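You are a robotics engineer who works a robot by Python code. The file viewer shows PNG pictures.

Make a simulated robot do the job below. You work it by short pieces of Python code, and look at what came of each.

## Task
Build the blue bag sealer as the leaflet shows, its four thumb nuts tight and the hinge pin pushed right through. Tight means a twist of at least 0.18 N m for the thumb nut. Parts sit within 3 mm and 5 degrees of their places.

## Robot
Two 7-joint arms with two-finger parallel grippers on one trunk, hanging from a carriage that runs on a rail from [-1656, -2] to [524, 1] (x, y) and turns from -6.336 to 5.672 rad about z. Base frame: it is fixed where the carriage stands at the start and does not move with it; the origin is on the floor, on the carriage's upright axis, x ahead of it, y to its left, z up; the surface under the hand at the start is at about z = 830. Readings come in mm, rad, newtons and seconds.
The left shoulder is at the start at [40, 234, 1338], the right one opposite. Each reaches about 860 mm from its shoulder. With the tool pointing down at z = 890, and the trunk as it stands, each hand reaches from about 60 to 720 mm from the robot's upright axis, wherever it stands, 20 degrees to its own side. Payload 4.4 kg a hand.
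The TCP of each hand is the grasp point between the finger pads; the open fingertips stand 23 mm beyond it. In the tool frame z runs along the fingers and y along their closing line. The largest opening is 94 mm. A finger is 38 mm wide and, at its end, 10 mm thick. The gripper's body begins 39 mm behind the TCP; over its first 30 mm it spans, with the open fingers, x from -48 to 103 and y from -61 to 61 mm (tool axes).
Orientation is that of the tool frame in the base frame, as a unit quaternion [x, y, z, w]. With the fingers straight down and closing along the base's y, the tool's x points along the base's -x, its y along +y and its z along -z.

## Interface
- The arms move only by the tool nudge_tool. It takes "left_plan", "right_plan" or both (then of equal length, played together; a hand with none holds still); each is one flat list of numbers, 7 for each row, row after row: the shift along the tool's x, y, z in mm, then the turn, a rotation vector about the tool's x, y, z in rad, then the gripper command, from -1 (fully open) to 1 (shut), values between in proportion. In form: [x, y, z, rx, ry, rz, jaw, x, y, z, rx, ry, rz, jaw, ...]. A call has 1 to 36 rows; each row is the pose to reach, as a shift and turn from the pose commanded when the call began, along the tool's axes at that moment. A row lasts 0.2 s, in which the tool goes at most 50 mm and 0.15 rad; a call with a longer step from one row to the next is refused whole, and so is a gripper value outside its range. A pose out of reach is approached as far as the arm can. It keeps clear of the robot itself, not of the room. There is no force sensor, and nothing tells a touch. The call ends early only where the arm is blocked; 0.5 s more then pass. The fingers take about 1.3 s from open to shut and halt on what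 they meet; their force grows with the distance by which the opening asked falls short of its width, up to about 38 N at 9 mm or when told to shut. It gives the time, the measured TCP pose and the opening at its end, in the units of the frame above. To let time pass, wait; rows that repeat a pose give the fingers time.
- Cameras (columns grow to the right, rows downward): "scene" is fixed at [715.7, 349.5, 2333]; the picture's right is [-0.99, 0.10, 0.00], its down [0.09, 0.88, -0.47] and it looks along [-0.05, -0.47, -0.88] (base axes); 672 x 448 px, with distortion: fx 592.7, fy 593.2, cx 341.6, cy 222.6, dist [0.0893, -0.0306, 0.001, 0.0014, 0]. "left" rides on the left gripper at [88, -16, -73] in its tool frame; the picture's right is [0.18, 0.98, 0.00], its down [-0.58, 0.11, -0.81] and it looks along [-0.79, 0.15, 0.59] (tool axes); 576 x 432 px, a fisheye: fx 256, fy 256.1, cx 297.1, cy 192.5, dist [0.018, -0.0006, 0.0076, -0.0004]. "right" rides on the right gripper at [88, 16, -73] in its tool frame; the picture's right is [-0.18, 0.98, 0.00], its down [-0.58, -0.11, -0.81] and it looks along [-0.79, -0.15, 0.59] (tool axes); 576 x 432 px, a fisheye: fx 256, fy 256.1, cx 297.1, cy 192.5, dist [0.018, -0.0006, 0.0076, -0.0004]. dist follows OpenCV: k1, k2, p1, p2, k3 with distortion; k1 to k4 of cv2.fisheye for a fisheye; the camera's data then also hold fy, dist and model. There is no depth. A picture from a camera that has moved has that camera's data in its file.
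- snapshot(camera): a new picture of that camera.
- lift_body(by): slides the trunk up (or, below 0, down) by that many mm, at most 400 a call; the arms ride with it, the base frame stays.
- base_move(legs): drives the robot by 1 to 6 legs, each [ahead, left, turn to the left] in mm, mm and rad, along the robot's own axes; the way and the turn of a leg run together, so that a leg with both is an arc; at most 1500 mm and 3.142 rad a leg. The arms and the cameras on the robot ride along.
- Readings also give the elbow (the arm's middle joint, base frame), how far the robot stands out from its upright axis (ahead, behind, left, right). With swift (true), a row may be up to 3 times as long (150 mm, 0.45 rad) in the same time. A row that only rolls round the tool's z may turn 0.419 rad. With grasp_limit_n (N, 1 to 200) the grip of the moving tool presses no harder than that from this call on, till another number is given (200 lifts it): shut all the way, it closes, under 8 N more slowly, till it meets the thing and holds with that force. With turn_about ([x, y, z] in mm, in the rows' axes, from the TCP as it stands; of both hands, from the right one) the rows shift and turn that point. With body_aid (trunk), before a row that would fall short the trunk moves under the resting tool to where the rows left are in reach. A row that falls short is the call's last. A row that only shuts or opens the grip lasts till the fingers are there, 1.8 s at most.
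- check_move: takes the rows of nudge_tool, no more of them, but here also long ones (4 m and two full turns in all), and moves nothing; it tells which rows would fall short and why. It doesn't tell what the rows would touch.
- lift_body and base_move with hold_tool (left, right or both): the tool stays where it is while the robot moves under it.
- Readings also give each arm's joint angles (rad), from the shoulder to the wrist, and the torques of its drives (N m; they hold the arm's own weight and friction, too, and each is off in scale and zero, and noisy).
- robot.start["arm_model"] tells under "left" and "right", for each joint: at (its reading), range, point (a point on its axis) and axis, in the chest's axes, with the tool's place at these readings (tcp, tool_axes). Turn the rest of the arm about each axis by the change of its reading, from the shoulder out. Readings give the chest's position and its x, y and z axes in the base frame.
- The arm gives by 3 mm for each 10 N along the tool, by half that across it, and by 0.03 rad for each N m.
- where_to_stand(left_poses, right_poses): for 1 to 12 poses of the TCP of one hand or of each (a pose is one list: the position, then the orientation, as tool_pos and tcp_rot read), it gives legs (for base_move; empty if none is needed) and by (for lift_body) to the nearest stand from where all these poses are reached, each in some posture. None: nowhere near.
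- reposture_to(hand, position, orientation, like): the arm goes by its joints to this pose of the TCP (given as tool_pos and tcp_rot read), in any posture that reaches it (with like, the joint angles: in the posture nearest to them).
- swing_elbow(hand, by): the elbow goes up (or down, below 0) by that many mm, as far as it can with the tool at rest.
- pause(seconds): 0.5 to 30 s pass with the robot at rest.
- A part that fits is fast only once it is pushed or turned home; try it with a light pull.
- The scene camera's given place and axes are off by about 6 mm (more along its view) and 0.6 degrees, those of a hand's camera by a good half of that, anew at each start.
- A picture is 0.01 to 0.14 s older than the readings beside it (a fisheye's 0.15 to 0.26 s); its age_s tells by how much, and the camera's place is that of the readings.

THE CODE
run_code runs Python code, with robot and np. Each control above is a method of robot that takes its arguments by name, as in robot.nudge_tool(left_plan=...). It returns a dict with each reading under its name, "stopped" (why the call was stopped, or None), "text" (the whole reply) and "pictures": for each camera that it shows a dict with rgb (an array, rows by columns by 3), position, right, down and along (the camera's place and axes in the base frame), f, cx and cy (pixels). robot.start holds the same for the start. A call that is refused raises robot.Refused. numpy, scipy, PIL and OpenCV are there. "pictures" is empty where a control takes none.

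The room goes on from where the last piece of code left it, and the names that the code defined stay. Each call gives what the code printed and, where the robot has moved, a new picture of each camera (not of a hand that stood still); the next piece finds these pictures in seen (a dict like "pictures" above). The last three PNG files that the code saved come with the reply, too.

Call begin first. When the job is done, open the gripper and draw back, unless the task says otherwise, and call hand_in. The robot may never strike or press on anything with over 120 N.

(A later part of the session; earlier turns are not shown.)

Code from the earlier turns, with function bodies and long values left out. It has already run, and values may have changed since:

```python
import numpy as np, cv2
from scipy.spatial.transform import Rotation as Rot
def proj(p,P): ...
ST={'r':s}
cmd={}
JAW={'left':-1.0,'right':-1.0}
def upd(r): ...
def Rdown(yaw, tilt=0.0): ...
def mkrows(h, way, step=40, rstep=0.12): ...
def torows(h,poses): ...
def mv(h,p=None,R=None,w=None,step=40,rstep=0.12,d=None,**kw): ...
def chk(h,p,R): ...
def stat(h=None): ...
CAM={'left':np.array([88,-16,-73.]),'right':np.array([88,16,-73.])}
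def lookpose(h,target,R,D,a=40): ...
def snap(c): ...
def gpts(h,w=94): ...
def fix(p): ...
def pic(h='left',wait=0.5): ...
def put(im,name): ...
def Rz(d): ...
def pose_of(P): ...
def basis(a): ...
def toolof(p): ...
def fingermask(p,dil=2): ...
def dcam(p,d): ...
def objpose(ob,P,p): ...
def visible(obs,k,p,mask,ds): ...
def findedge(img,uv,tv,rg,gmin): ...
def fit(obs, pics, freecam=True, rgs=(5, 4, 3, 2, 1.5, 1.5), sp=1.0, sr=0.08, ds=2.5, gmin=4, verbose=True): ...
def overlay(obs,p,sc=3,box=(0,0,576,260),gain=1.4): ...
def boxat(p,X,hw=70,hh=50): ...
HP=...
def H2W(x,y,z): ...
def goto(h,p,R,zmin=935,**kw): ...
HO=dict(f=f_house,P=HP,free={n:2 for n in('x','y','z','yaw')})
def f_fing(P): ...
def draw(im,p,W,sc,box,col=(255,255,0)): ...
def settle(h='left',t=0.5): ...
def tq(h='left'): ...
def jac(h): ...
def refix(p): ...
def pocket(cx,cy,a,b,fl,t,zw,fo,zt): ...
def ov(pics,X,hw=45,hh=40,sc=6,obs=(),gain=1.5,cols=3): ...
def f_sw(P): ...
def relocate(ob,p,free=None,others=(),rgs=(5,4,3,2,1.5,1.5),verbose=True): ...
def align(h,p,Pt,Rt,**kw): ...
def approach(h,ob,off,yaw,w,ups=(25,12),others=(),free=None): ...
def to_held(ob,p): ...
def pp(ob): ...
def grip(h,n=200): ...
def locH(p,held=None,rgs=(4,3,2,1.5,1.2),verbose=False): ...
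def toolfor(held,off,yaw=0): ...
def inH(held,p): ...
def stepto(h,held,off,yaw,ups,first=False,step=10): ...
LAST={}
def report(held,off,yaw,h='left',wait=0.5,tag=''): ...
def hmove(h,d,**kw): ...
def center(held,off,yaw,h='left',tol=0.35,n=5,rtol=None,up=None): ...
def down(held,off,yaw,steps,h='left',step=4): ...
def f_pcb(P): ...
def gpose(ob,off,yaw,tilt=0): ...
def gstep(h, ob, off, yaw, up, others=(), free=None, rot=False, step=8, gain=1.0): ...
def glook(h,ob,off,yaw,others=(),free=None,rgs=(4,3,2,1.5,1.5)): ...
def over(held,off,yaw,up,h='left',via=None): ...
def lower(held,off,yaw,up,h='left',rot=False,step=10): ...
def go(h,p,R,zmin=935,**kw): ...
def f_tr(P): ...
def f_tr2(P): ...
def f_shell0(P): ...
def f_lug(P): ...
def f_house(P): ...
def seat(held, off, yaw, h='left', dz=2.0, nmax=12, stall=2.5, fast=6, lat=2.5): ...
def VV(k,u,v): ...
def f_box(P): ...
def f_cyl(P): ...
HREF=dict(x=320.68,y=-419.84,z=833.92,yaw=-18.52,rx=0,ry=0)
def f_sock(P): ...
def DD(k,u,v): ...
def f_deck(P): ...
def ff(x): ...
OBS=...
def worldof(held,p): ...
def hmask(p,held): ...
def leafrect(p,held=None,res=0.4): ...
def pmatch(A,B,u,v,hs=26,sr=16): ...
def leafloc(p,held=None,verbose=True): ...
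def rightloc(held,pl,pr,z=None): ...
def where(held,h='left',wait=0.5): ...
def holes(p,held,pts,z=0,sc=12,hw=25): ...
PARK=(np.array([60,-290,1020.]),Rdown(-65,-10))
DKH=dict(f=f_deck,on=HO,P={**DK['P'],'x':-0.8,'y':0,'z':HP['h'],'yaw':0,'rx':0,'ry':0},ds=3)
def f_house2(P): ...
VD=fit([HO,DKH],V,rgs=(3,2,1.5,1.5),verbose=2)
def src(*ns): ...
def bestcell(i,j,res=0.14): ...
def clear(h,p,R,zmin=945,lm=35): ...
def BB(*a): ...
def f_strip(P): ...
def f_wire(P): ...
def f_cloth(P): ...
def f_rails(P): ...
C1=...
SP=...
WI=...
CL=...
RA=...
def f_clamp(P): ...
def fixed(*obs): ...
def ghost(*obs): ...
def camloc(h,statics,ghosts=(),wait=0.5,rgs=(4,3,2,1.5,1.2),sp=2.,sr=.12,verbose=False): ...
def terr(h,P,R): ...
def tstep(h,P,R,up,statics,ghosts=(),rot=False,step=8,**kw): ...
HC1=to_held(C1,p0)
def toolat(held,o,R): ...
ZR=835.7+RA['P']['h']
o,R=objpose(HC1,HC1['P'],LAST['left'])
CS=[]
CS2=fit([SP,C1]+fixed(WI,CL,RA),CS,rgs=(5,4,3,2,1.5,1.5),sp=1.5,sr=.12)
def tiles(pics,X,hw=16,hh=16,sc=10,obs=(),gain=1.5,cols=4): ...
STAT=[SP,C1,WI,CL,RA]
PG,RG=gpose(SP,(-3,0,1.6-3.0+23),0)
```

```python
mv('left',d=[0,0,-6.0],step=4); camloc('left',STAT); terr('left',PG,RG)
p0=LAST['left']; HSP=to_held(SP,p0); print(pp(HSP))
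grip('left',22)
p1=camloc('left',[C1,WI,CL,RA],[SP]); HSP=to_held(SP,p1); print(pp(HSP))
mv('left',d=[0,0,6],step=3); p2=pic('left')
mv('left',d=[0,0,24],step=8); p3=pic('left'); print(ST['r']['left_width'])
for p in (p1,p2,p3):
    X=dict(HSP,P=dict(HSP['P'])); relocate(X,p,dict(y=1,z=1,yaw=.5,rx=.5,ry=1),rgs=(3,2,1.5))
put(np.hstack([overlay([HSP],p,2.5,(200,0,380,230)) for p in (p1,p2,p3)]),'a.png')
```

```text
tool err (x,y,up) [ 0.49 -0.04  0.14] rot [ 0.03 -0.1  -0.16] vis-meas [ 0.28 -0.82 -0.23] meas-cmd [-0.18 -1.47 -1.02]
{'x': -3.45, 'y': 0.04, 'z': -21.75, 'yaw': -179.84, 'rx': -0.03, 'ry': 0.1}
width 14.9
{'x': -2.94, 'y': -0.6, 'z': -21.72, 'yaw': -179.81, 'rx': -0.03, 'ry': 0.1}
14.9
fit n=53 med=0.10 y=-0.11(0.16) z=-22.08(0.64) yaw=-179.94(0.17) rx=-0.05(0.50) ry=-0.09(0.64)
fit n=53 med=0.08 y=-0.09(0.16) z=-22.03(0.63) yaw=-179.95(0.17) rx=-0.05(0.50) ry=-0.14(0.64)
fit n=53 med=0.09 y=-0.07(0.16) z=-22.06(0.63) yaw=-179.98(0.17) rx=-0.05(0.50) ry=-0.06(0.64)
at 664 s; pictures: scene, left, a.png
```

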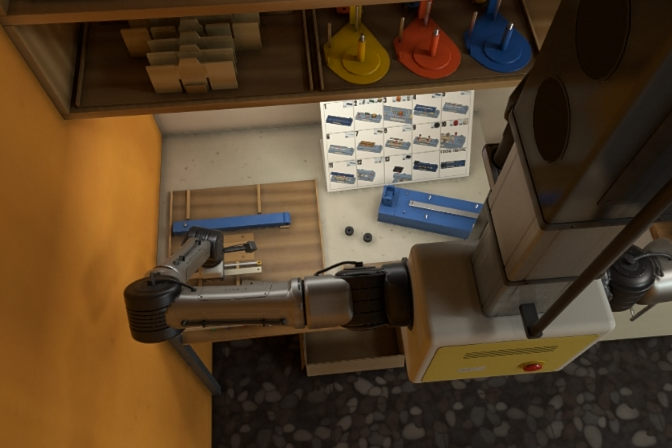

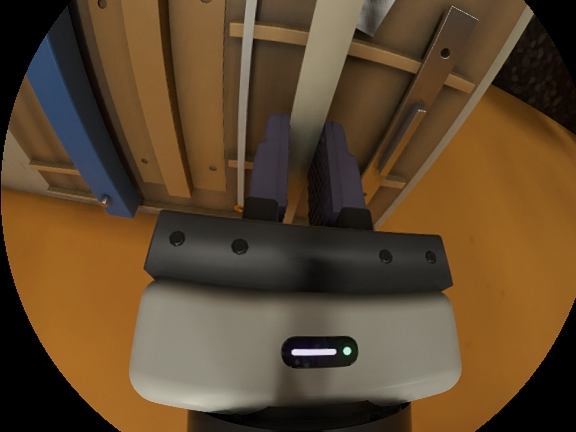

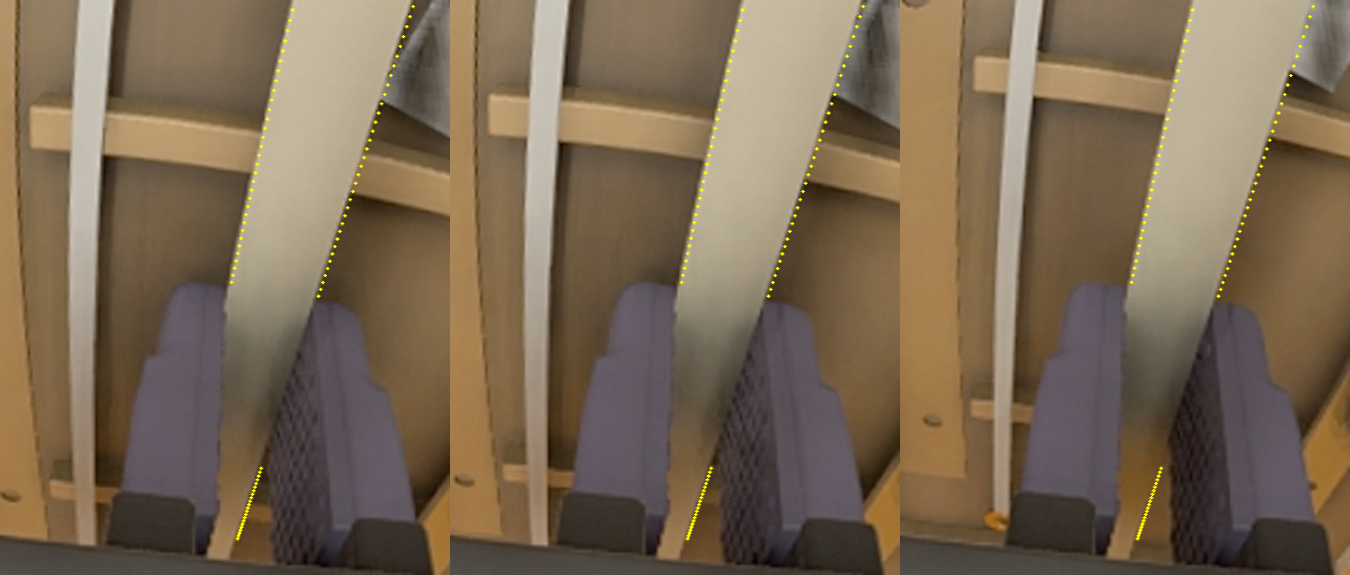

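```python
HSP['P'].update(x=-3.1,y=-0.08,z=-21.9,yaw=-179.96,rx=0,ry=0.03)
HP.update(HREF); HO['free']={}
def deckpose(x,y,z,yaw=0):
    o,R=objpose(DKH,DKH['P'],None); Rw=Rz(HP['yaw']+DKH['P']['yaw'])
    return o+Rw@np.array([x,y,z],float),Rw@Rz(yaw)
def herr(held,o,R,h='left',L=107.9,tag=''):
    a,Ra=objpose(held,held['P'],LAST[h]); e=R.T@(a-o); rr=np.degrees(Rot.from_matrix(R.T@Ra).as_rotvec()); t,_=toolof(LAST[h])
    print(tag,'pos',e,'rot',rr,'y at -/+ end',np.round([e[1]-L*np.radians(rr[2]),e[1]+L*np.radians(rr[2])],2),'vis-cmd',t-cmd[h][0],'w',ST['r'][h+'_width']); return e,rr
HST=[HO,DKH]
def hlook(held,o,R,h='left',wait=0.5,tag='',**kw):
    camloc(h,HST,[held],wait,**kw); return herr(held,o,R,h,tag=tag)
def hstep(held,o,R,up,h='left',rot=False,step=8,**kw):
    P,Rt_=toolat(held,o+R[:,2]*up,R); t,Rt=toolof(LAST[h])
    r=mv(h,cmd[h][0]+P-t,(Rt_@Rt.T@cmd[h][1]) if rot else None,step=step); assert not r['stopped']
    return hlook(held,o,R,h,tag='to%g'%up,**kw)
ZB=DKH['P']['t']+DKH['P']['bh']
oT,RT=deckpose(0,0,ZB); print(oT)
mv('left',d=[0,0,70],step=30)
go('left',(700,-330,1010),Rdown(-8))
P,R=toolat(HSP,oT+[0,0,45],RT)
go('left',P+[60,0,40],R); go('left',P,R,zmin=920); stat('left')
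hlook(HSP,oT,RT,verbose=True)
put(overlay(HST+[HSP],LAST['left'],3,(100,0,500,230)),'a.png')
```

```text
[ 320.41 -420.21  892.91]
left p [ 319.9 -419.   959.4] dp [ 2.47  0.31 -0.41] drot(deg,base) [ 0.29  0.33 -0.03] w 14.9 q [0.95, 0.11, -1.35, 1.66, 0.96, -1.74, 2.68] elb [640.7, -347.6, 1086.0]
fit n=188 med=0.16 
 pos [ 0.62  1.01 46.06] rot [0.17 0.38 0.11] y at -/+ end [0.8  1.22] vis-cmd [1.02 0.65 1.08] w 14.9
at 670 s; pictures: scene, left, a.png
```

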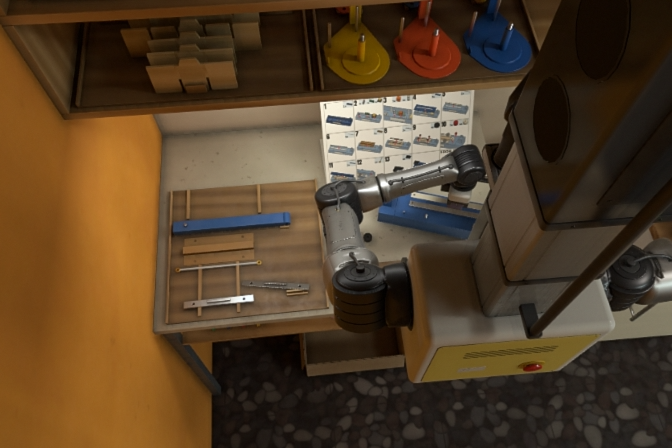

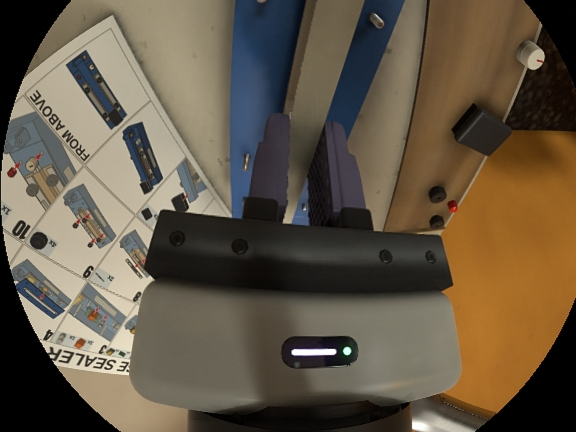

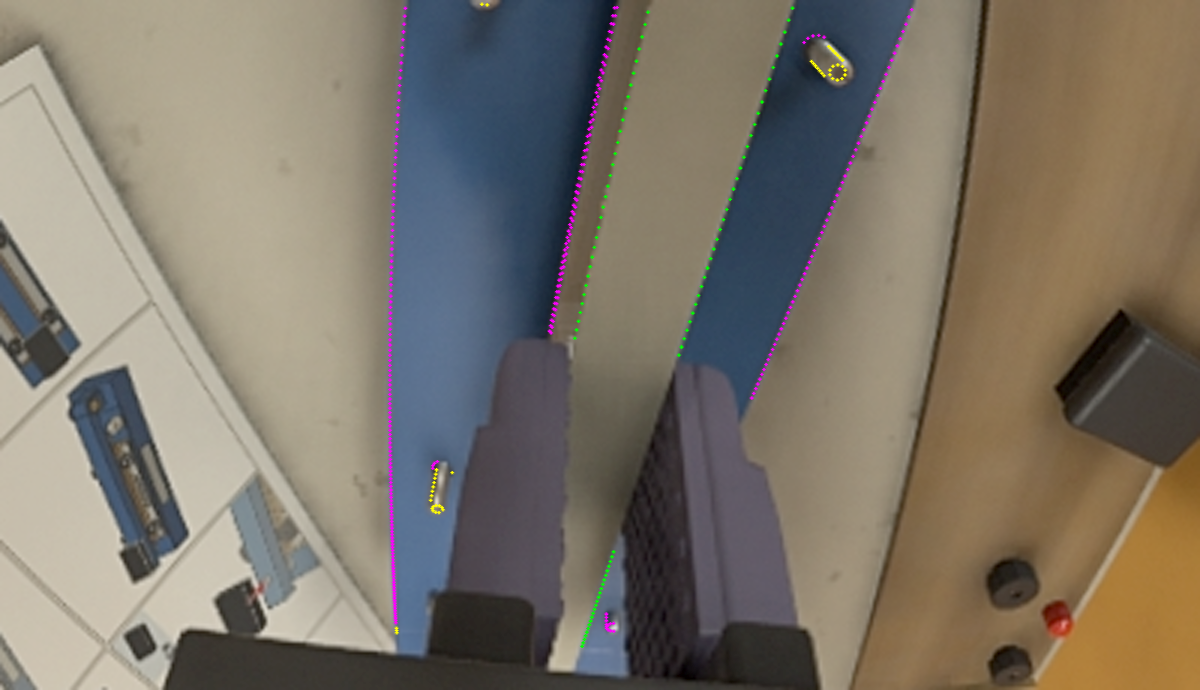

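```python
hstep(HSP,oT,RT,25,rot=True); hstep(HSP,oT,RT,14)
tg=H2W(-107.8,0,64)
for hd,tl,D,a in [(-75,-25,150,40),(-70,-30,150,40),(-80,-30,160,40),(-60,-30,150,40),(-75,-20,160,36)]:
    R=Rdown(hd,tl); P=lookpose('right',tg,R,D,a); W=P+gpts('right')@R.T; W2=cmd['left'][0]+gpts('left')@cmd['left'][1].T
    print(hd,tl,P,'cam',P+R@CAM['right'],'minz',W[:,2].min().round(),'dist',np.linalg.norm(W[:,None]-W2[None],axis=2).min().round(),chk('right',P,R)[:40])
print(OBS[0], OBS[0]+OBS[1]@CAM['right'], JAW)
```

```text
to25 pos [ 0.77 -2.   24.95] rot [ 0.27 -0.07  0.17] y at -/+ end [-2.32 -1.68] vis-cmd [ 1.06 -1.59  1.02] w 14.9
to14 pos [-0.53  0.27 14.01] rot [ 0.31 -0.04  0.09] y at -/+ end [0.1  0.44] vis-cmd [ 0.6  -1.28  1.03] w 14.9
-75 -25 [ 213.47 -362.16  933.  ] cam [ 200.3  -251.18  961.97] minz 904.0 dist 9.0 every row is in reach
-70 -30 [ 210.44 -359.9   930.78] cam [ 186.92 -248.51  950.  ] minz 901.0 dist 9.0 every row is in reach
-80 -30 [ 214.54 -349.53  934.25] cam [ 210.72 -235.75  953.47] minz 905.0 dist 14.0 every row is in reach
-60 -30 [ 206.09 -361.68  930.78] cam [ 163.6  -256.07  950.  ] minz 901.0 dist 9.0 every row is in reach
-75 -20 [ 213.16 -362.63  949.41] cam [ 200.75 -254.5   987.91] minz 921.0 dist 11.0 every row is in reach
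[ 150. -305.  935.] [  87.88 -212.1   963.97] {'left': 1.0, 'right': -1.0}
at 673 s; pictures: scene, left
```

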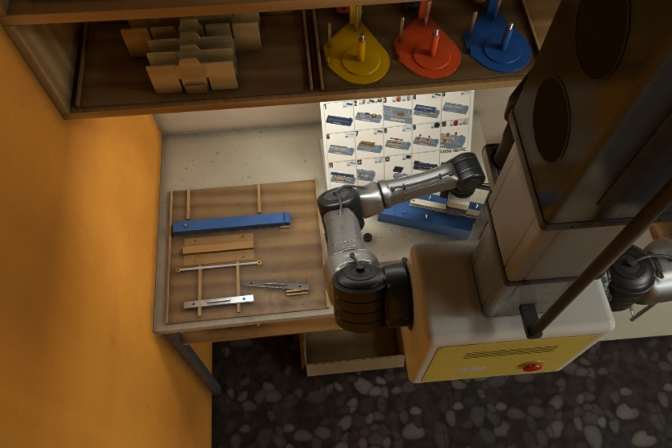

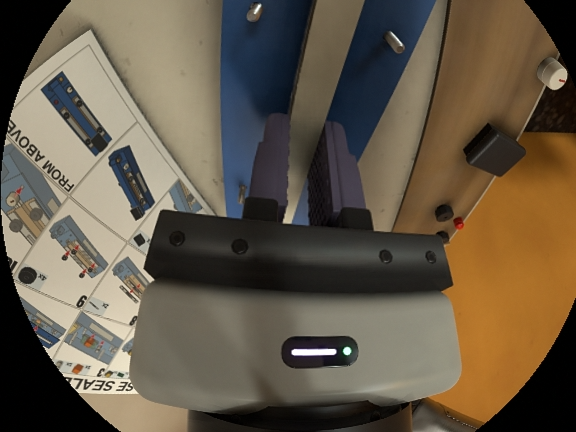

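```python
def dense(h,w=94):
    P=list(gpts(h,w))
    for x in np.linspace(-48,103,7):
        for y in np.linspace(-61,61,6): P+=[(x,y,-39),(x,y,-69)]
    for x in np.linspace(-60,120,7):
        for y in np.linspace(-65,65,6): P+=[(x,y,-100)]
    for z in (-130,-160,-190,-220):
        for a in np.arange(8)*np.pi/4: P+=[(70*np.cos(a),70*np.sin(a),z)]
    return np.array(P,float)
from scipy.spatial import cKDTree
def obs_search(tg,view,lefts,hds=(-130,-20),tls=(-55,5),n=30000,dmin=45,wv=150,seed=0,zt=872,wl=30,extra=None):
    g=np.random.default_rng(seed); tree=cKDTree(np.vstack([p+dense('left',wl)@R.T for p,R in lefts]+([extra] if extra is not None else []))); G_=dense('right'); out=[]
    oh,Rh=pose_of(HP); view=np.array(view,float)/np.linalg.norm(view)
    for i in range(n):
        hd=g.uniform(*hds); tl=g.uniform(*tls); R=Rdown(hd,tl); D=g.uniform(110,260)
        a=np.radians(g.uniform(14,48)); s=np.radians(g.uniform(-25,25))
        hdir=np.array([-88,-16,0.])/89.44; sd=np.cross([0,0,1.],hdir)
        d=(hdir*np.sin(a)+np.array([0,0,1.])*np.cos(a))*np.cos(s)+sd*np.sin(s)
        if a>np.radians(33) and abs(s)>np.radians(12): continue
        P=tg-D*(R@d)-R@CAM['right']; W=P+G_@R.T
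        if W[:,2].min()<zt: continue
        Wh=(W-oh)@Rh
        if np.any((Wh[:,0]>-150)&(Wh[:,0]<215)&(np.abs(Wh[:,1])<65)&(Wh[:,2]<np.where(Wh[:,0]>140,120,90))): continue
        sc=D+wv*np.arccos(np.clip((R@d)@view,-1,1))
        if out and len(out)>8 and sc>out[8][0]: continue
        if tree.query(W)[0].min()<dmin: continue
        out.append((sc,hd,tl,P,D,np.degrees(np.arccos((R@d)@view)))); out.sort(key=lambda a:a[0])
    return out[:8]
Pl,Rl=toolat(HSP,oT,RT)
res=obs_search(tg,Rz(HP['yaw'])@np.array([0,-1,-0.7]),[(Pl,Rl),(Pl+[0,0,20],Rl),(Pl+[0,0,50],Rl)])
for sc,hd,tl,P,D,an in res: print(round(sc),round(hd),round(tl),P,round(D),round(an),chk('right',P,Rdown(hd,tl))[:30])
```

```text
305 -92 -44 [ 234.15 -262.02  973.96] 249 21 right hand would fall short: r
306 -99 -40 [ 269.94 -264.29  973.46] 258 18 right hand would fall short: r
306 -95 -32 [ 239.16 -255.21  966.11] 260 18 right hand would fall short: r
307 -104 -38 [ 254.55 -258.7   964.54] 257 19 right hand would fall short: r
308 -92 -36 [ 226.83 -257.45  970.97] 256 20 right hand would fall short: r
309 -93 -52 [ 233.53 -260.28  973.09] 244 25 right hand would fall short: r
309 -104 -40 [ 264.76 -260.6   968.55] 258 19 right hand would fall short: r
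310 -77 -50 [ 218.34 -267.57 1026.27] 256 21 right hand would fall short: r
at 673 s; pictures: scene
```

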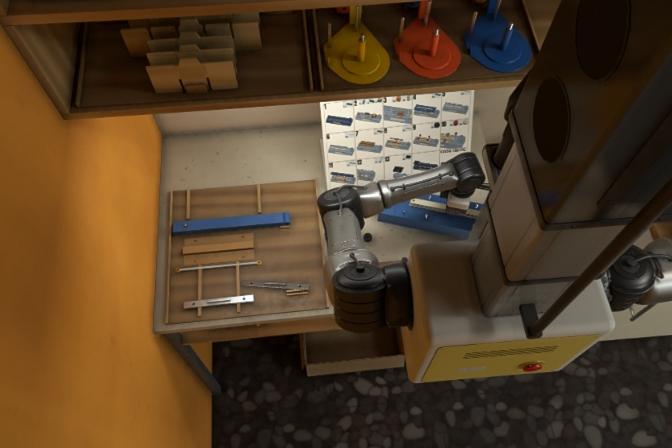

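```python
res=obs_search(tg,Rz(HP['yaw'])@np.array([0.7,-0.7,-0.6]),[(Pl,Rl),(Pl+[0,0,20],Rl),(Pl+[0,0,50],Rl)],hds=(-75,0),tls=(-45,5),wv=60,dmin=40)
for sc,hd,tl,P,D,an in res: print(round(sc),round(hd),round(tl),P,round(D),round(an),chk('right',P,Rdown(hd,tl))[:130])
tree=cKDTree(Pl+dense('left',30)@Rl.T); print(tree.query(OBS[0]+dense('right')@OBS[1].T)[0].min(), np.linalg.norm(OBS[0]+OBS[1]@CAM['right']-tg))
```

```text
220 -31 -44 [ 178.55 -321.76  928.4 ] 189 29 every row is in reach
228 -43 -36 [ 164.18 -323.88  912.68] 199 28 every row is in reach
229 -38 -37 [ 180.98 -304.35  924.89] 204 24 every row is in reach
231 -30 -40 [ 157.17 -334.69  936.28] 199 30 every row is in reach
231 -55 -42 [ 182.76 -307.3   912.89] 202 28 every row is in reach
232 -30 -32 [ 170.79 -308.89  925.82] 206 24 every row is in reach
232 -48 -33 [ 163.04 -314.17  920.6 ] 208 23 every row is in reach
232 -27 -40 [ 144.41 -373.11  929.37] 188 42 every row is in reach
42.12201950643931 226.97377948793476
at 673 s; pictures: scene
```

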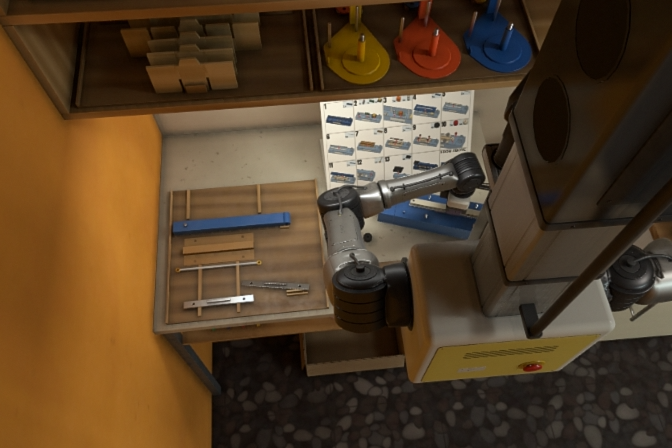

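```python
def go2(h,p,R,dmin=35,zt=868,**kw):
    o='right' if h=='left' else 'left'; tree=cKDTree(cmd[o][0]+dense(o,ST['r'][o+'_width'])@cmd[o][1].T)
    ps=mkrows(h,[(p,R,JAW[h])],20,0.06); G_=dense(h,ST['r'][h+'_width']); oh,Rh=pose_of(HP); dm=1e9
    for a,b,_ in ps:
        W=a+G_@b.T; Wh=(W-oh)@Rh; dm=min(dm,tree.query(W)[0].min())
        assert W[:,2].min()>zt,'low'
        assert not np.any((Wh[:,0]>-145)&(Wh[:,0]<215)&(np.abs(Wh[:,1])<60)&(Wh[:,2]<np.where(Wh[:,0]>140,115,ZTOP[0]))),'housing'
    assert dm>dmin,dm
    t=robot.check_move(**{h+'_plan':torows(h,mkrows(h,[(p,R,JAW[h])]))})['text']; assert t.startswith('every row'),t
    r=mv(h,p,R,step=25,**kw); assert not r['stopped']; print('min dist',round(dm))
ZTOP=[85]
OB2=(np.array([163,-320,925.]),Rdown(-36,-38))
go2('right',(100,-290,960),Rdown(-45,-28)); go2('right',*OB2)
pr=pic('right')
def rightloc2(held,pr,free=dict(x=1.5,y=1.5,z=0.3,yaw=0.1,ry=.15),rgs=(3,2,1.5)):
    W=worldof(held,LAST['left']); q=fit(fixed(*HST)+ghost(W),[pr],rgs=rgs,sp=2,sr=.2,verbose=False)[0]
    print('  left says',pp(W)); W2={**W,'P':dict(W['P'])}; relocate(W2,q,free,others=HST,rgs=rgs,verbose=False); print('  right says',pp(W2)); return q,W,W2
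q,W,W2=rightloc2(HSP,pr)
put(np.hstack([overlay(HST+[W2],q,8,boxat(q,tg,40,40)),overlay([],q,8,boxat(q,tg,40,40))]),'a.png')
```

```text
min dist 81
min dist 52
  left says {'x': -0.66, 'y': -0.17, 'z': 73.0, 'yaw': 0.27, 'rx': 0.31, 'ry': -0.04}
  right says {'x': -0.67, 'y': -0.02, 'z': 73.36, 'yaw': 0.27, 'rx': 0.31, 'ry': -0.13}
at 676 s; pictures: scene, right, a.png
```

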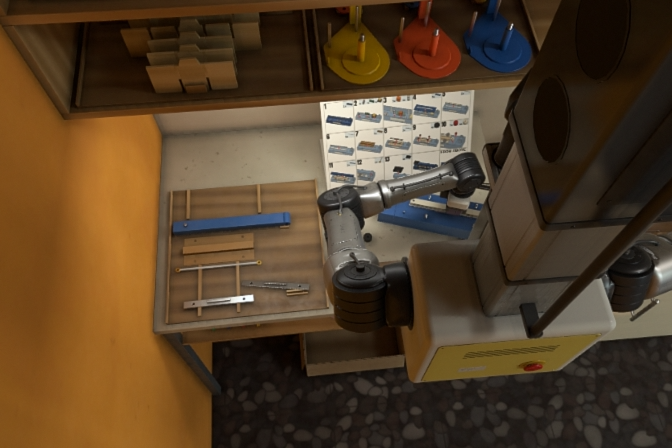

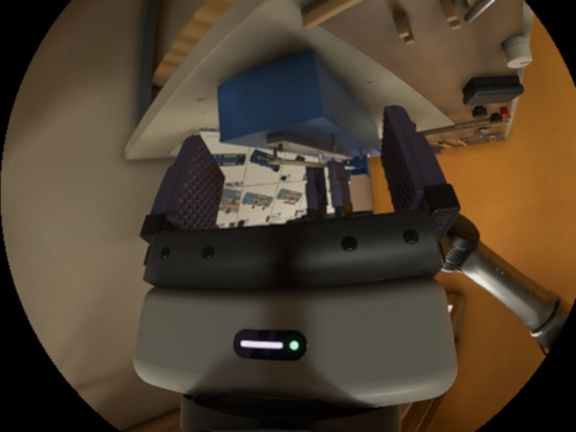

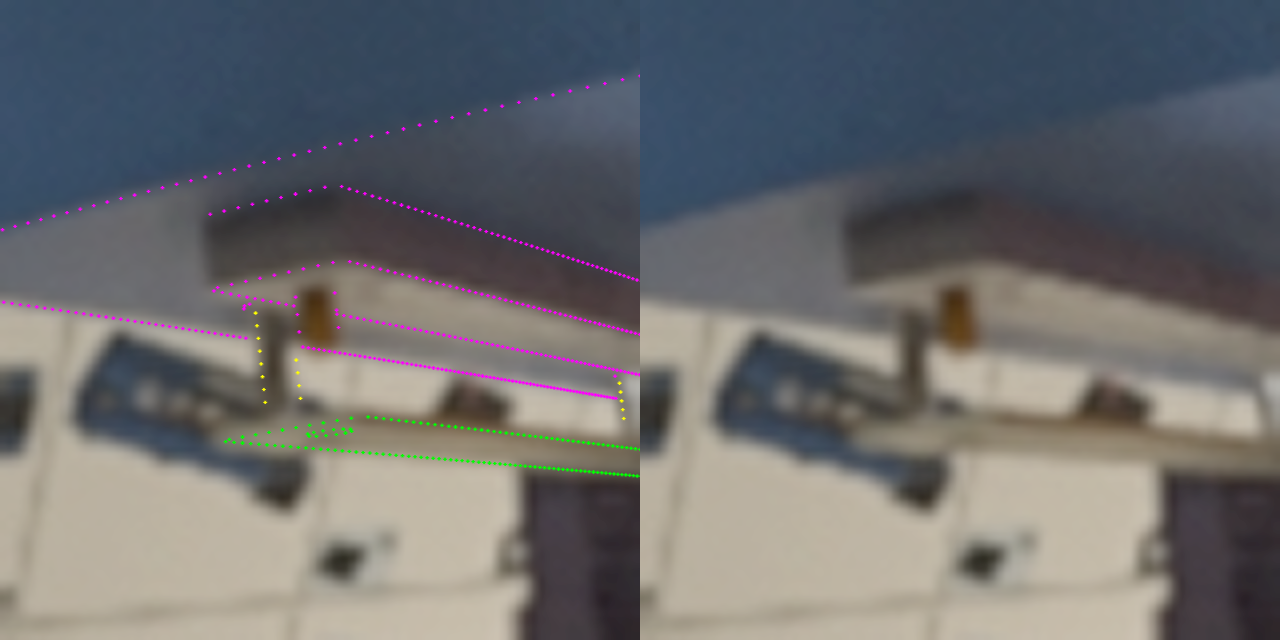

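```python
hstep(HSP,oT,RT,9.5,step=4)
ims=[]
for dz in (2.5,2.5,2):
    e,rr=herr(HSP,oT,RT)
    if np.hypot(e[0],e[1])>0.9: break
    mv('left',d=[0,0,-dz],step=2); hlook(HSP,oT,RT)
    q=fix(snap('right')); ims.append(overlay([],q,6,boxat(q,tg+[10,0,0],50,30)))
if ims: put(np.vstack(ims),'a.png')
```

```text
to9.5 pos [-0.39  0.13 10.47] rot [ 0.35 -0.04  0.15] y at -/+ end [-0.16  0.41] vis-cmd [ 0.21 -1.16  2.  ] w 14.9
 pos [-0.39  0.13 10.47] rot [ 0.35 -0.04  0.15] y at -/+ end [-0.16  0.41] vis-cmd [ 0.21 -1.16  2.  ] w 14.9
 pos [-0.29  0.01  7.95] rot [ 0.35 -0.06  0.16] y at -/+ end [-0.3   0.32] vis-cmd [ 0.26 -1.3   1.98] w 14.9
 pos [-0.29  0.01  7.95] rot [ 0.35 -0.06  0.16] y at -/+ end [-0.3   0.32] vis-cmd [ 0.26 -1.3   1.98] w 14.9
 pos [-0.06 -0.06  5.27] rot [ 0.32 -0.03  0.17] y at -/+ end [-0.37  0.26] vis-cmd [ 0.47 -1.43  1.8 ] w 14.9
 pos [-0.06 -0.06  5.27] rot [ 0.32 -0.03  0.17] y at -/+ end [-0.37  0.26] vis-cmd [ 0.47 -1.43  1.8 ] w 14.9
 pos [-0.11 -0.03  3.19] rot [ 0.32 -0.05  0.15] y at -/+ end [-0.31  0.24] vis-cmd [ 0.43 -1.39  1.72] w 14.9
at 681 s; pictures: scene, left, a.png
```

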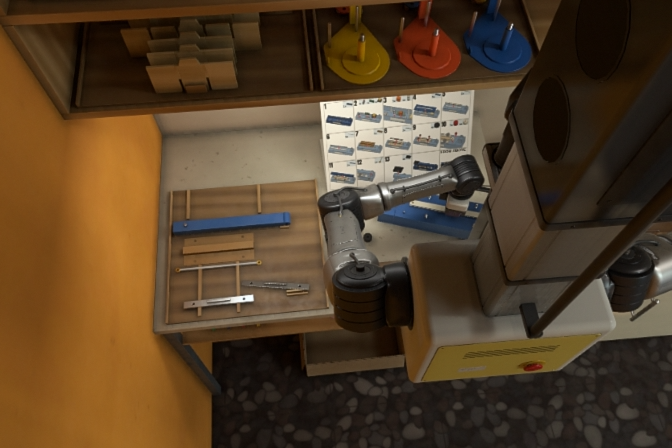

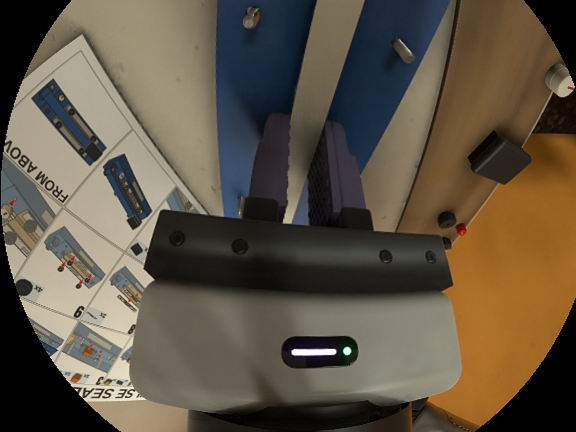

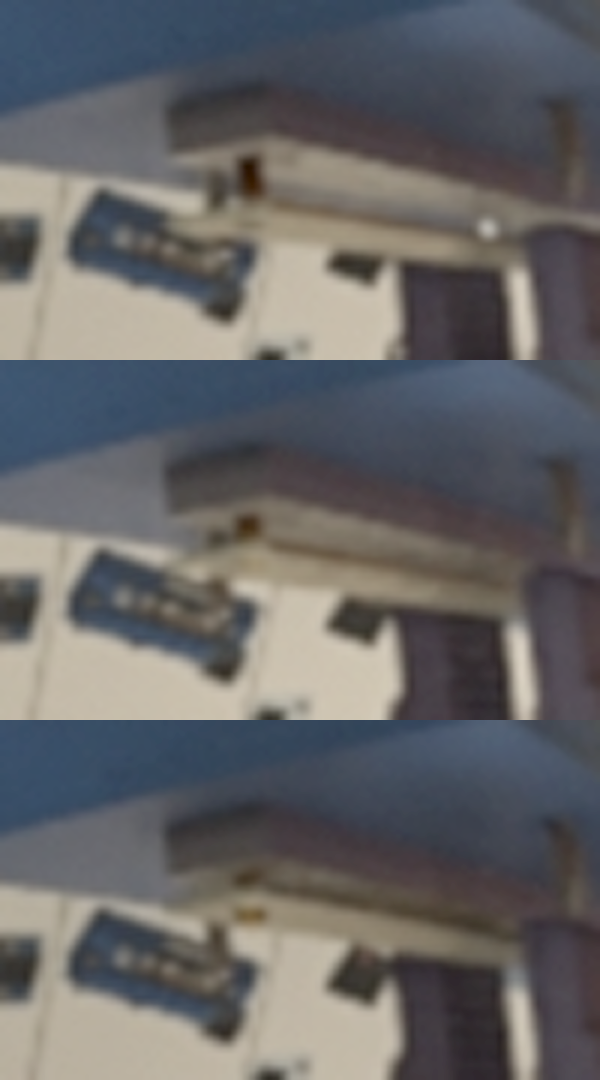

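```python
ims=[]
for dz in (1.4,0.8):
    mv('left',d=[0,0,-dz],step=2); e,rr=hlook(HSP,oT,RT)
    q=fix(snap('right')); ims.append(overlay([],q,6,boxat(q,tg+[10,0,0],50,30)))
X=dict(HSP,P=dict(HSP['P'])); relocate(X,LAST['left'],dict(y=1,z=1,yaw=.5,rx=.5,ry=1),rgs=(3,2,1.5))
mv('left',w=26); upd(robot.pause(seconds=0.6))
q=fix(snap('right')); ims.append(overlay([],q,6,boxat(q,tg+[10,0,0],50,30)))
mv('left',d=[0,0,30],step=8)
put(np.vstack(ims),'a.png')
```

```text
pos [-0.07 -0.14  2.83] rot [0.23 0.01 0.13] y at -/+ end [-0.39  0.1 ] vis-cmd [ 0.45 -1.48  2.76] w 14.9
 pos [-0.07 -0.16  2.81] rot [0.24 0.01 0.13] y at -/+ end [-0.4   0.08] vis-cmd [ 0.45 -1.5   3.54] w 14.9
fit n=53 med=0.08 y=-0.01(0.16) z=-21.82(0.63) yaw=-179.98(0.17) rx=0.01(0.50) ry=0.11(0.64)
at 685 s; pictures: scene, left, a.png
```

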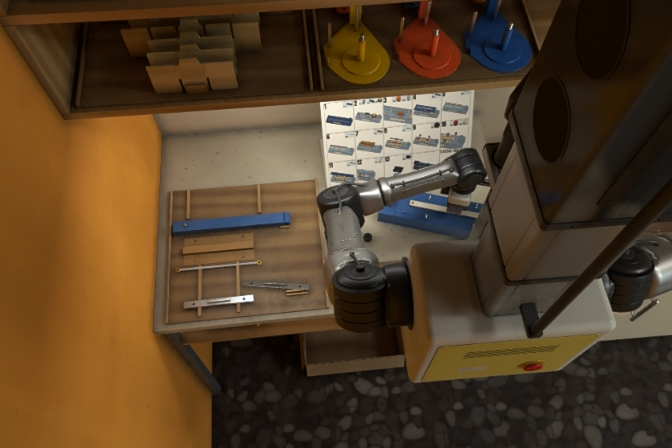

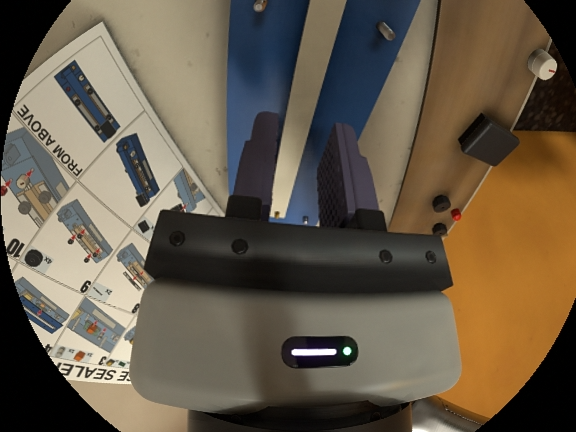

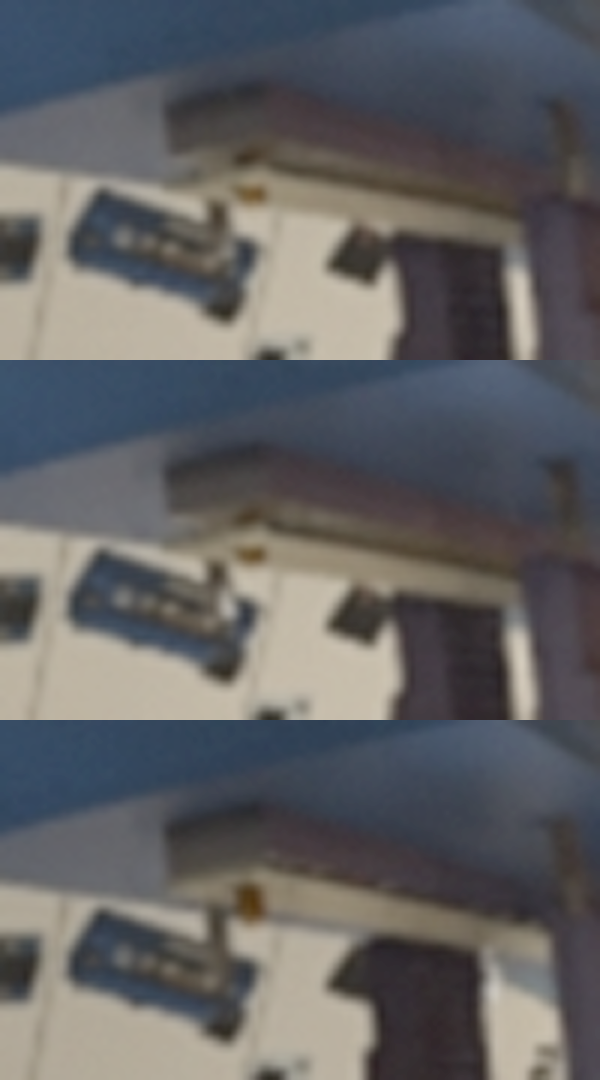

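```python
go2('right',(100,-290,960),Rdown(-45,-28)); go2('right',*PARK)
mv('left',w=70)
SPH=worldof(HSP,LAST['left']); SPH['P'].update(z=DKH['P']['z']+ZB,rx=0,ry=0)
VS=[]
for P,hd in [(H2W(-50,0,125),-18.5),(H2W(-85,10,122),-75),(H2W(100,0,135),-18.5),(H2W(95,10,135),-95)]:
    go('left',P,Rdown(hd),zmin=925); VS.append(pic('left'))
SPH['free']=dict(x=1,y=1,z=1,yaw=.5,ry=.3)
VS2=fit(fixed(*HST)+[SPH],VS,rgs=(4,3,2,1.5,1.5),sp=2,sr=.15)
put(np.vstack([tiles(VS2[:2],H2W(-107.8,0,62),24,24,8,[SPH],cols=2),tiles(VS2[2:],H2W(107.8,0,62),24,24,8,[SPH],cols=2)]),'a.png')
```

```text
min dist 66
min dist 82
path not clear [ 273.27 -403.96  958.92]
Traceback (most recent call last):
  File "code105", line 7, in <module>
    go('left',P,Rdown(hd),zmin=925); VS.append(pic('left'))
    ~~^^^^^^^^^^^^^^^^^^^^^^^^^^^^^
  File "code44", line 3, in go
    if not goto(h,p,R,zmin,**kw): raise Exception('not moved')
                                  ^^^^^^^^^^^^^^^^^^^^^^^^^^^^
Exception: not moved
at 689 s; pictures: scene, right, left
```

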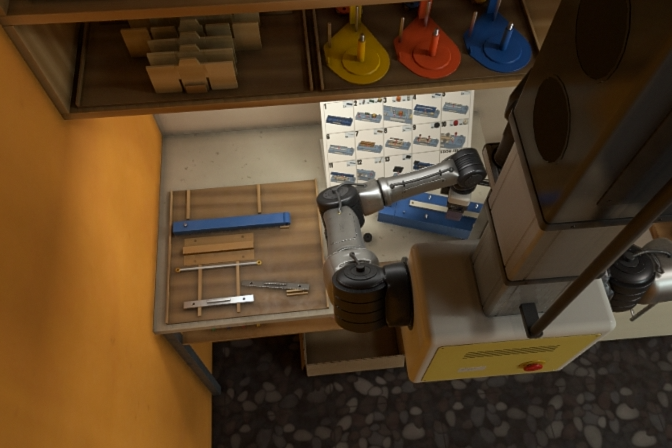

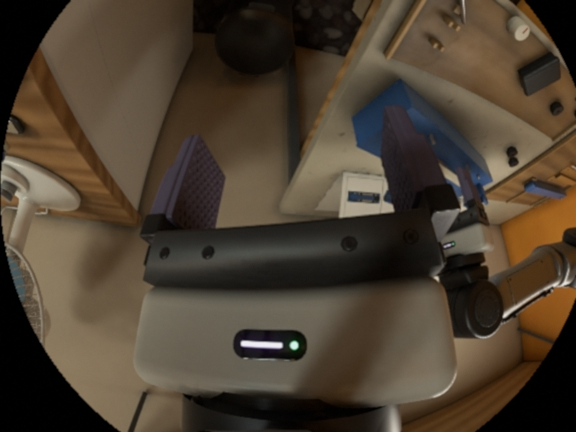

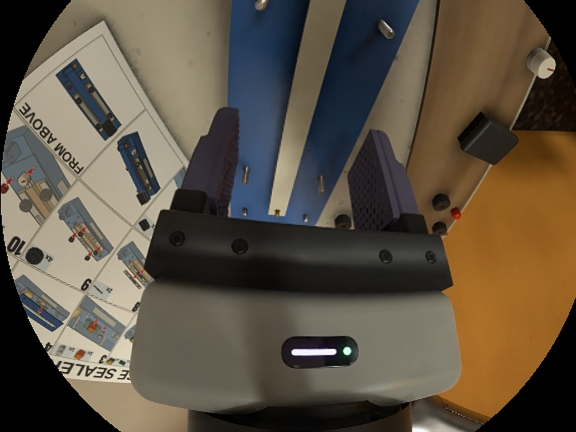

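```python
FAR=(np.array([10,-295,1075.]),Rdown(-80,-3))
go2('right',*FAR)
VS=[]
for P,hd in [(H2W(-50,0,130),-18.5),(H2W(-85,10,126),-75),(H2W(100,0,138),-18.5),(H2W(95,10,138),-95)]:
    if goto('left',P,Rdown(hd),zmin=918): VS.append(pic('left'))
SPH['free']=dict(x=1,y=1,z=1,yaw=.5,ry=.3)
VS2=fit(fixed(*HST)+[SPH],VS,rgs=(4,3,2,1.5,1.5),sp=2,sr=.15)
put(np.vstack([tiles(VS2[:2],H2W(-107.8,0,62),24,24,8,[SPH],cols=2),tiles(VS2[2:],H2W(107.8,0,62),24,24,8,[SPH],cols=2)]),'a.png')
```

```text
min dist 105
fit n=2153 med=0.15 x=-0.84(0.11) y=-0.58(0.04) z=59.61(0.10) yaw=0.34(0.03) ry=0.19(0.06)
at 700 s; pictures: scene, right, left, a.png
```

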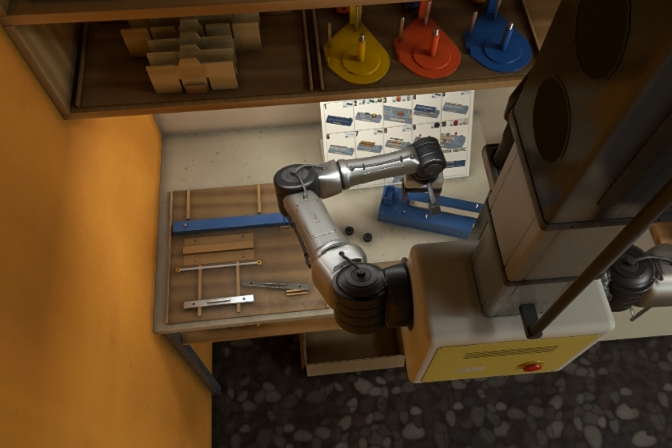

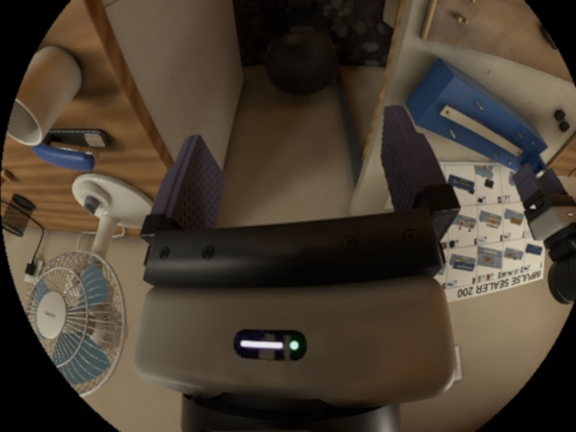

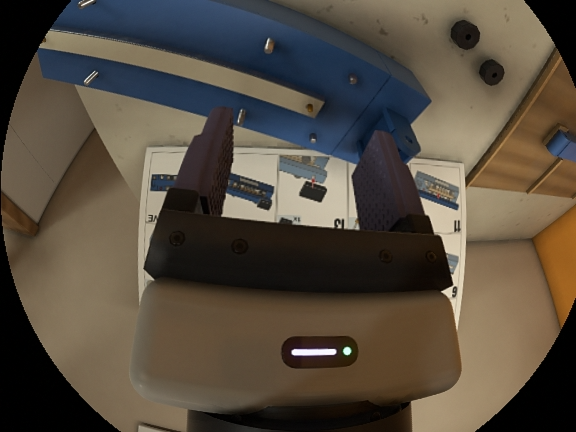

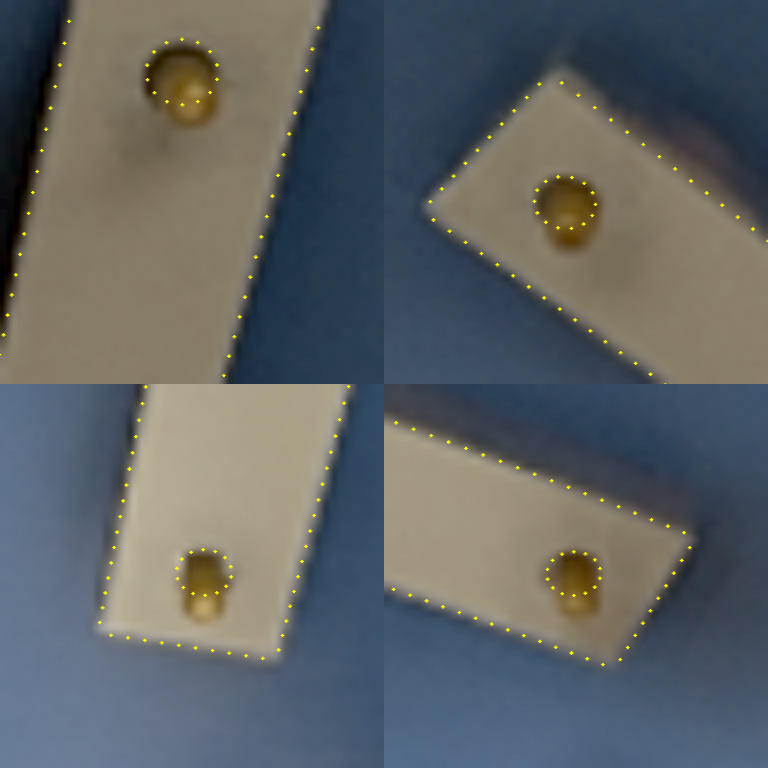

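```python
SPH['free']={}; HST=[HO,DKH,SPH]
go('left',(600,-340,1020),Rdown(-40),zmin=930); mv('left',w=18)
STAT=[C1,WI,CL,RA]
WI['P'].update(rx=0,ry=0)
PG,RG=gpose(WI,(-3,0,WI['P']['tr']+21.3),0); print(PG)
go('left',PG+[-60,0,90],RG); go('left',PG+[0,0,40],RG,zmin=870)
camloc('left',STAT); terr('left',PG,RG)
tstep('left',PG,RG,18,STAT,rot=True); tstep('left',PG,RG,7,STAT,step=6)
put(overlay(STAT,LAST['left'],3,(120,0,480,230)),'a.png')
```

```text
[ 962.18 -339.41  864.79]
path not clear [ 902.18 -339.41  954.79]
Traceback (most recent call last):
  File "code107", line 7, in <module>
    go('left',PG+[-60,0,90],RG); go('left',PG+[0,0,40],RG,zmin=870)
    ~~^^^^^^^^^^^^^^^^^^^^^^^^^
  File "code44", line 3, in go
    if not goto(h,p,R,zmin,**kw): raise Exception('not moved')
                                  ^^^^^^^^^^^^^^^^^^^^^^^^^^^^
Exception: not moved
at 704 s; pictures: scene, left
```

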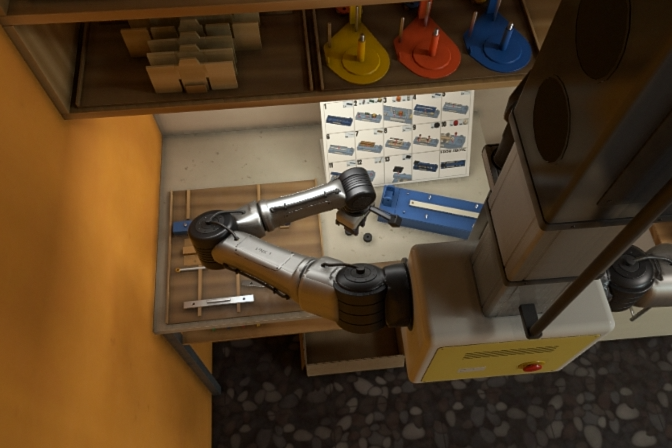

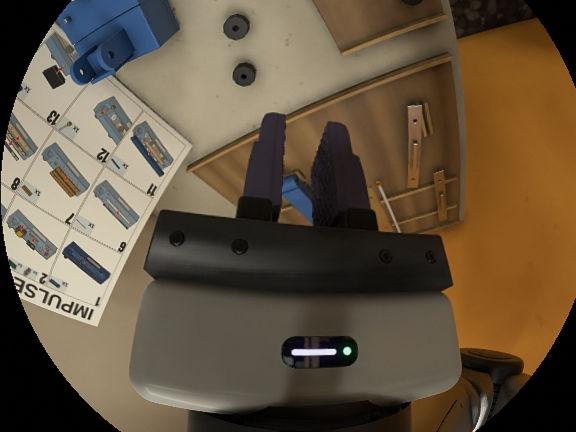

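```python
go('left',PG+[-60,0,90],RG,zmin=900); go('left',PG+[0,0,40],RG,zmin=870)
camloc('left',STAT); terr('left',PG,RG)
tstep('left',PG,RG,18,STAT,rot=True); tstep('left',PG,RG,7,STAT,step=6)
put(overlay(STAT,LAST['left'],3,(120,0,480,230)),'a.png')
```

```text
tool err (x,y,up) [ 2.3   0.72 38.  ] rot [0.53 0.05 0.12] vis-meas [ 0.68 -0.73 -1.11] meas-cmd [-2.98  0.01 -0.89]
tool err (x,y,up) [-0.88  0.88 19.28] rot [-0.01  0.05 -0.39] vis-meas [ 0.27  0.51 -2.33] meas-cmd [-1.68 -2.11  1.61]
tool err (x,y,up) [-0.83 -0.04  5.8 ] rot [-0.01  0.04 -0.37] vis-meas [ 0.41 -1.26 -1.01] meas-cmd [-1.   -0.29 -0.91]
at 711 s; pictures: scene, left, a.png
```

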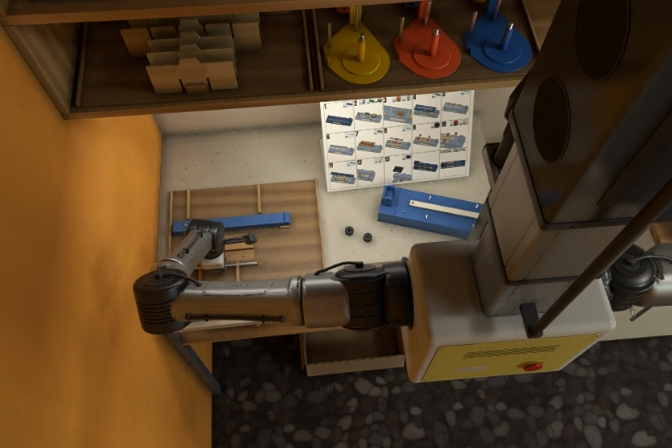

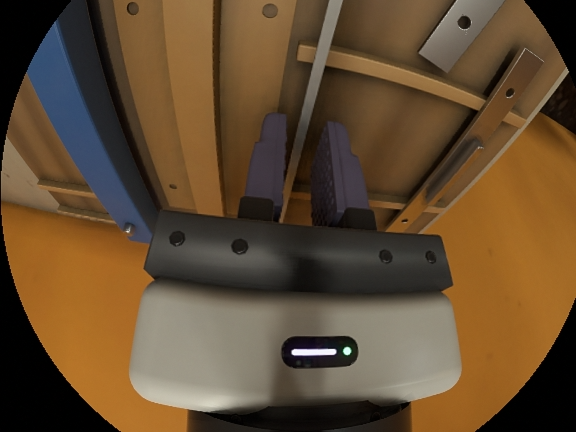

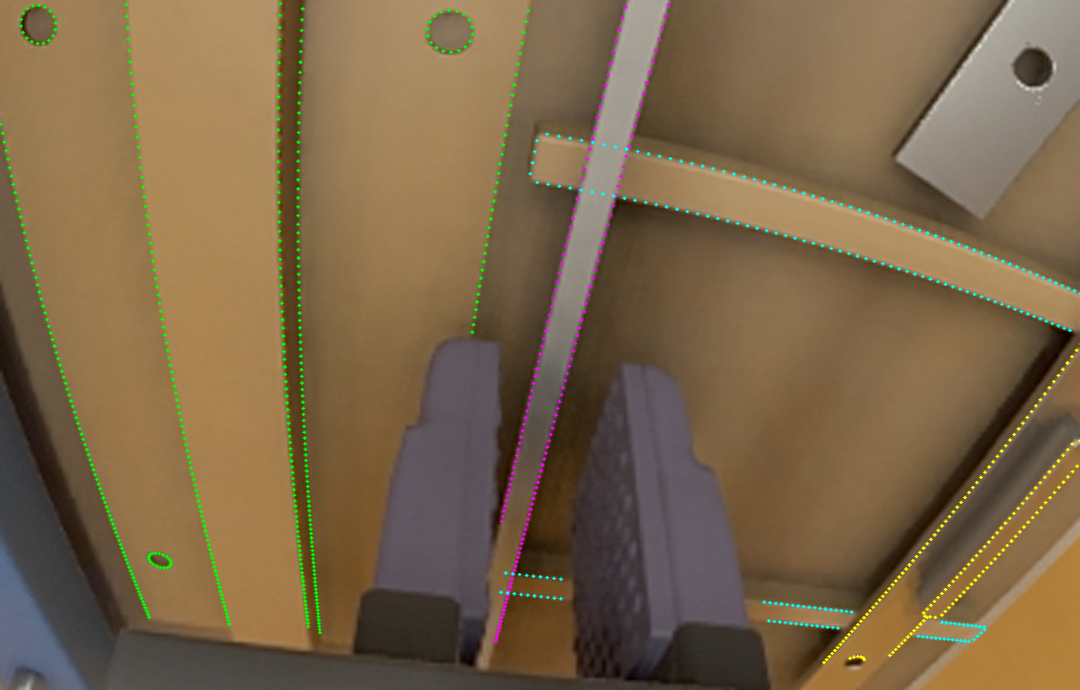

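```python
mv('left',d=[0,0,-5.8],step=3); camloc('left',STAT,wait=1.0); e=terr('left',PG,RG)
if abs(e[2])>0.4:
    mv('left',d=[0,0,-e[2]],step=3); camloc('left',STAT,wait=1.0); e=terr('left',PG,RG)
p0=LAST['left']; HWI=to_held(WI,p0); print(pp(HWI))
grip('left',14)
p1=camloc('left',[C1,CL,RA],[WI]); HWI=to_held(WI,p1); print(pp(HWI))
mv('left',d=[0,0,5],step=2); p2=pic('left')
mv('left',d=[0,0,20],step=6); p3=pic('left'); print(ST['r']['left_width'])
for p in (p1,p2,p3):
    X=dict(HWI,P=dict(HWI['P'])); relocate(X,p,dict(y=1,z=.3,yaw=.5,ry=.3),rgs=(3,2,1.5))
put(np.hstack([overlay([X],p,2.5,(200,0,380,230)) for p in (p1,p2,p3)]),'a.png')
```

```text
tool err (x,y,up) [-1.09  0.16  0.25] rot [-0.04  0.04 -0.37] vis-meas [-0.63 -1.16 -2.16] meas-cmd [ 0.3  -0.59  0.49]
{'x': -1.93, 'y': -0.19, 'z': -22.96, 'yaw': -179.63, 'rx': 0.04, 'ry': -0.04}
width 4.3
{'x': -1.89, 'y': -0.2, 'z': -22.9, 'yaw': -179.63, 'rx': 0.02, 'ry': -0.03}
4.3
fit n=41 med=0.19 y=0.00(0.16) z=-22.98(0.30) yaw=-179.93(0.16) ry=-0.08(0.29)
fit n=41 med=0.14 y=0.04(0.15) z=-22.96(0.29) yaw=-179.95(0.16) ry=-0.07(0.29)
fit n=41 med=0.15 y=0.01(0.15) z=-22.97(0.29) yaw=-179.91(0.16) ry=-0.08(0.29)
at 718 s; pictures: scene, left, a.png
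```

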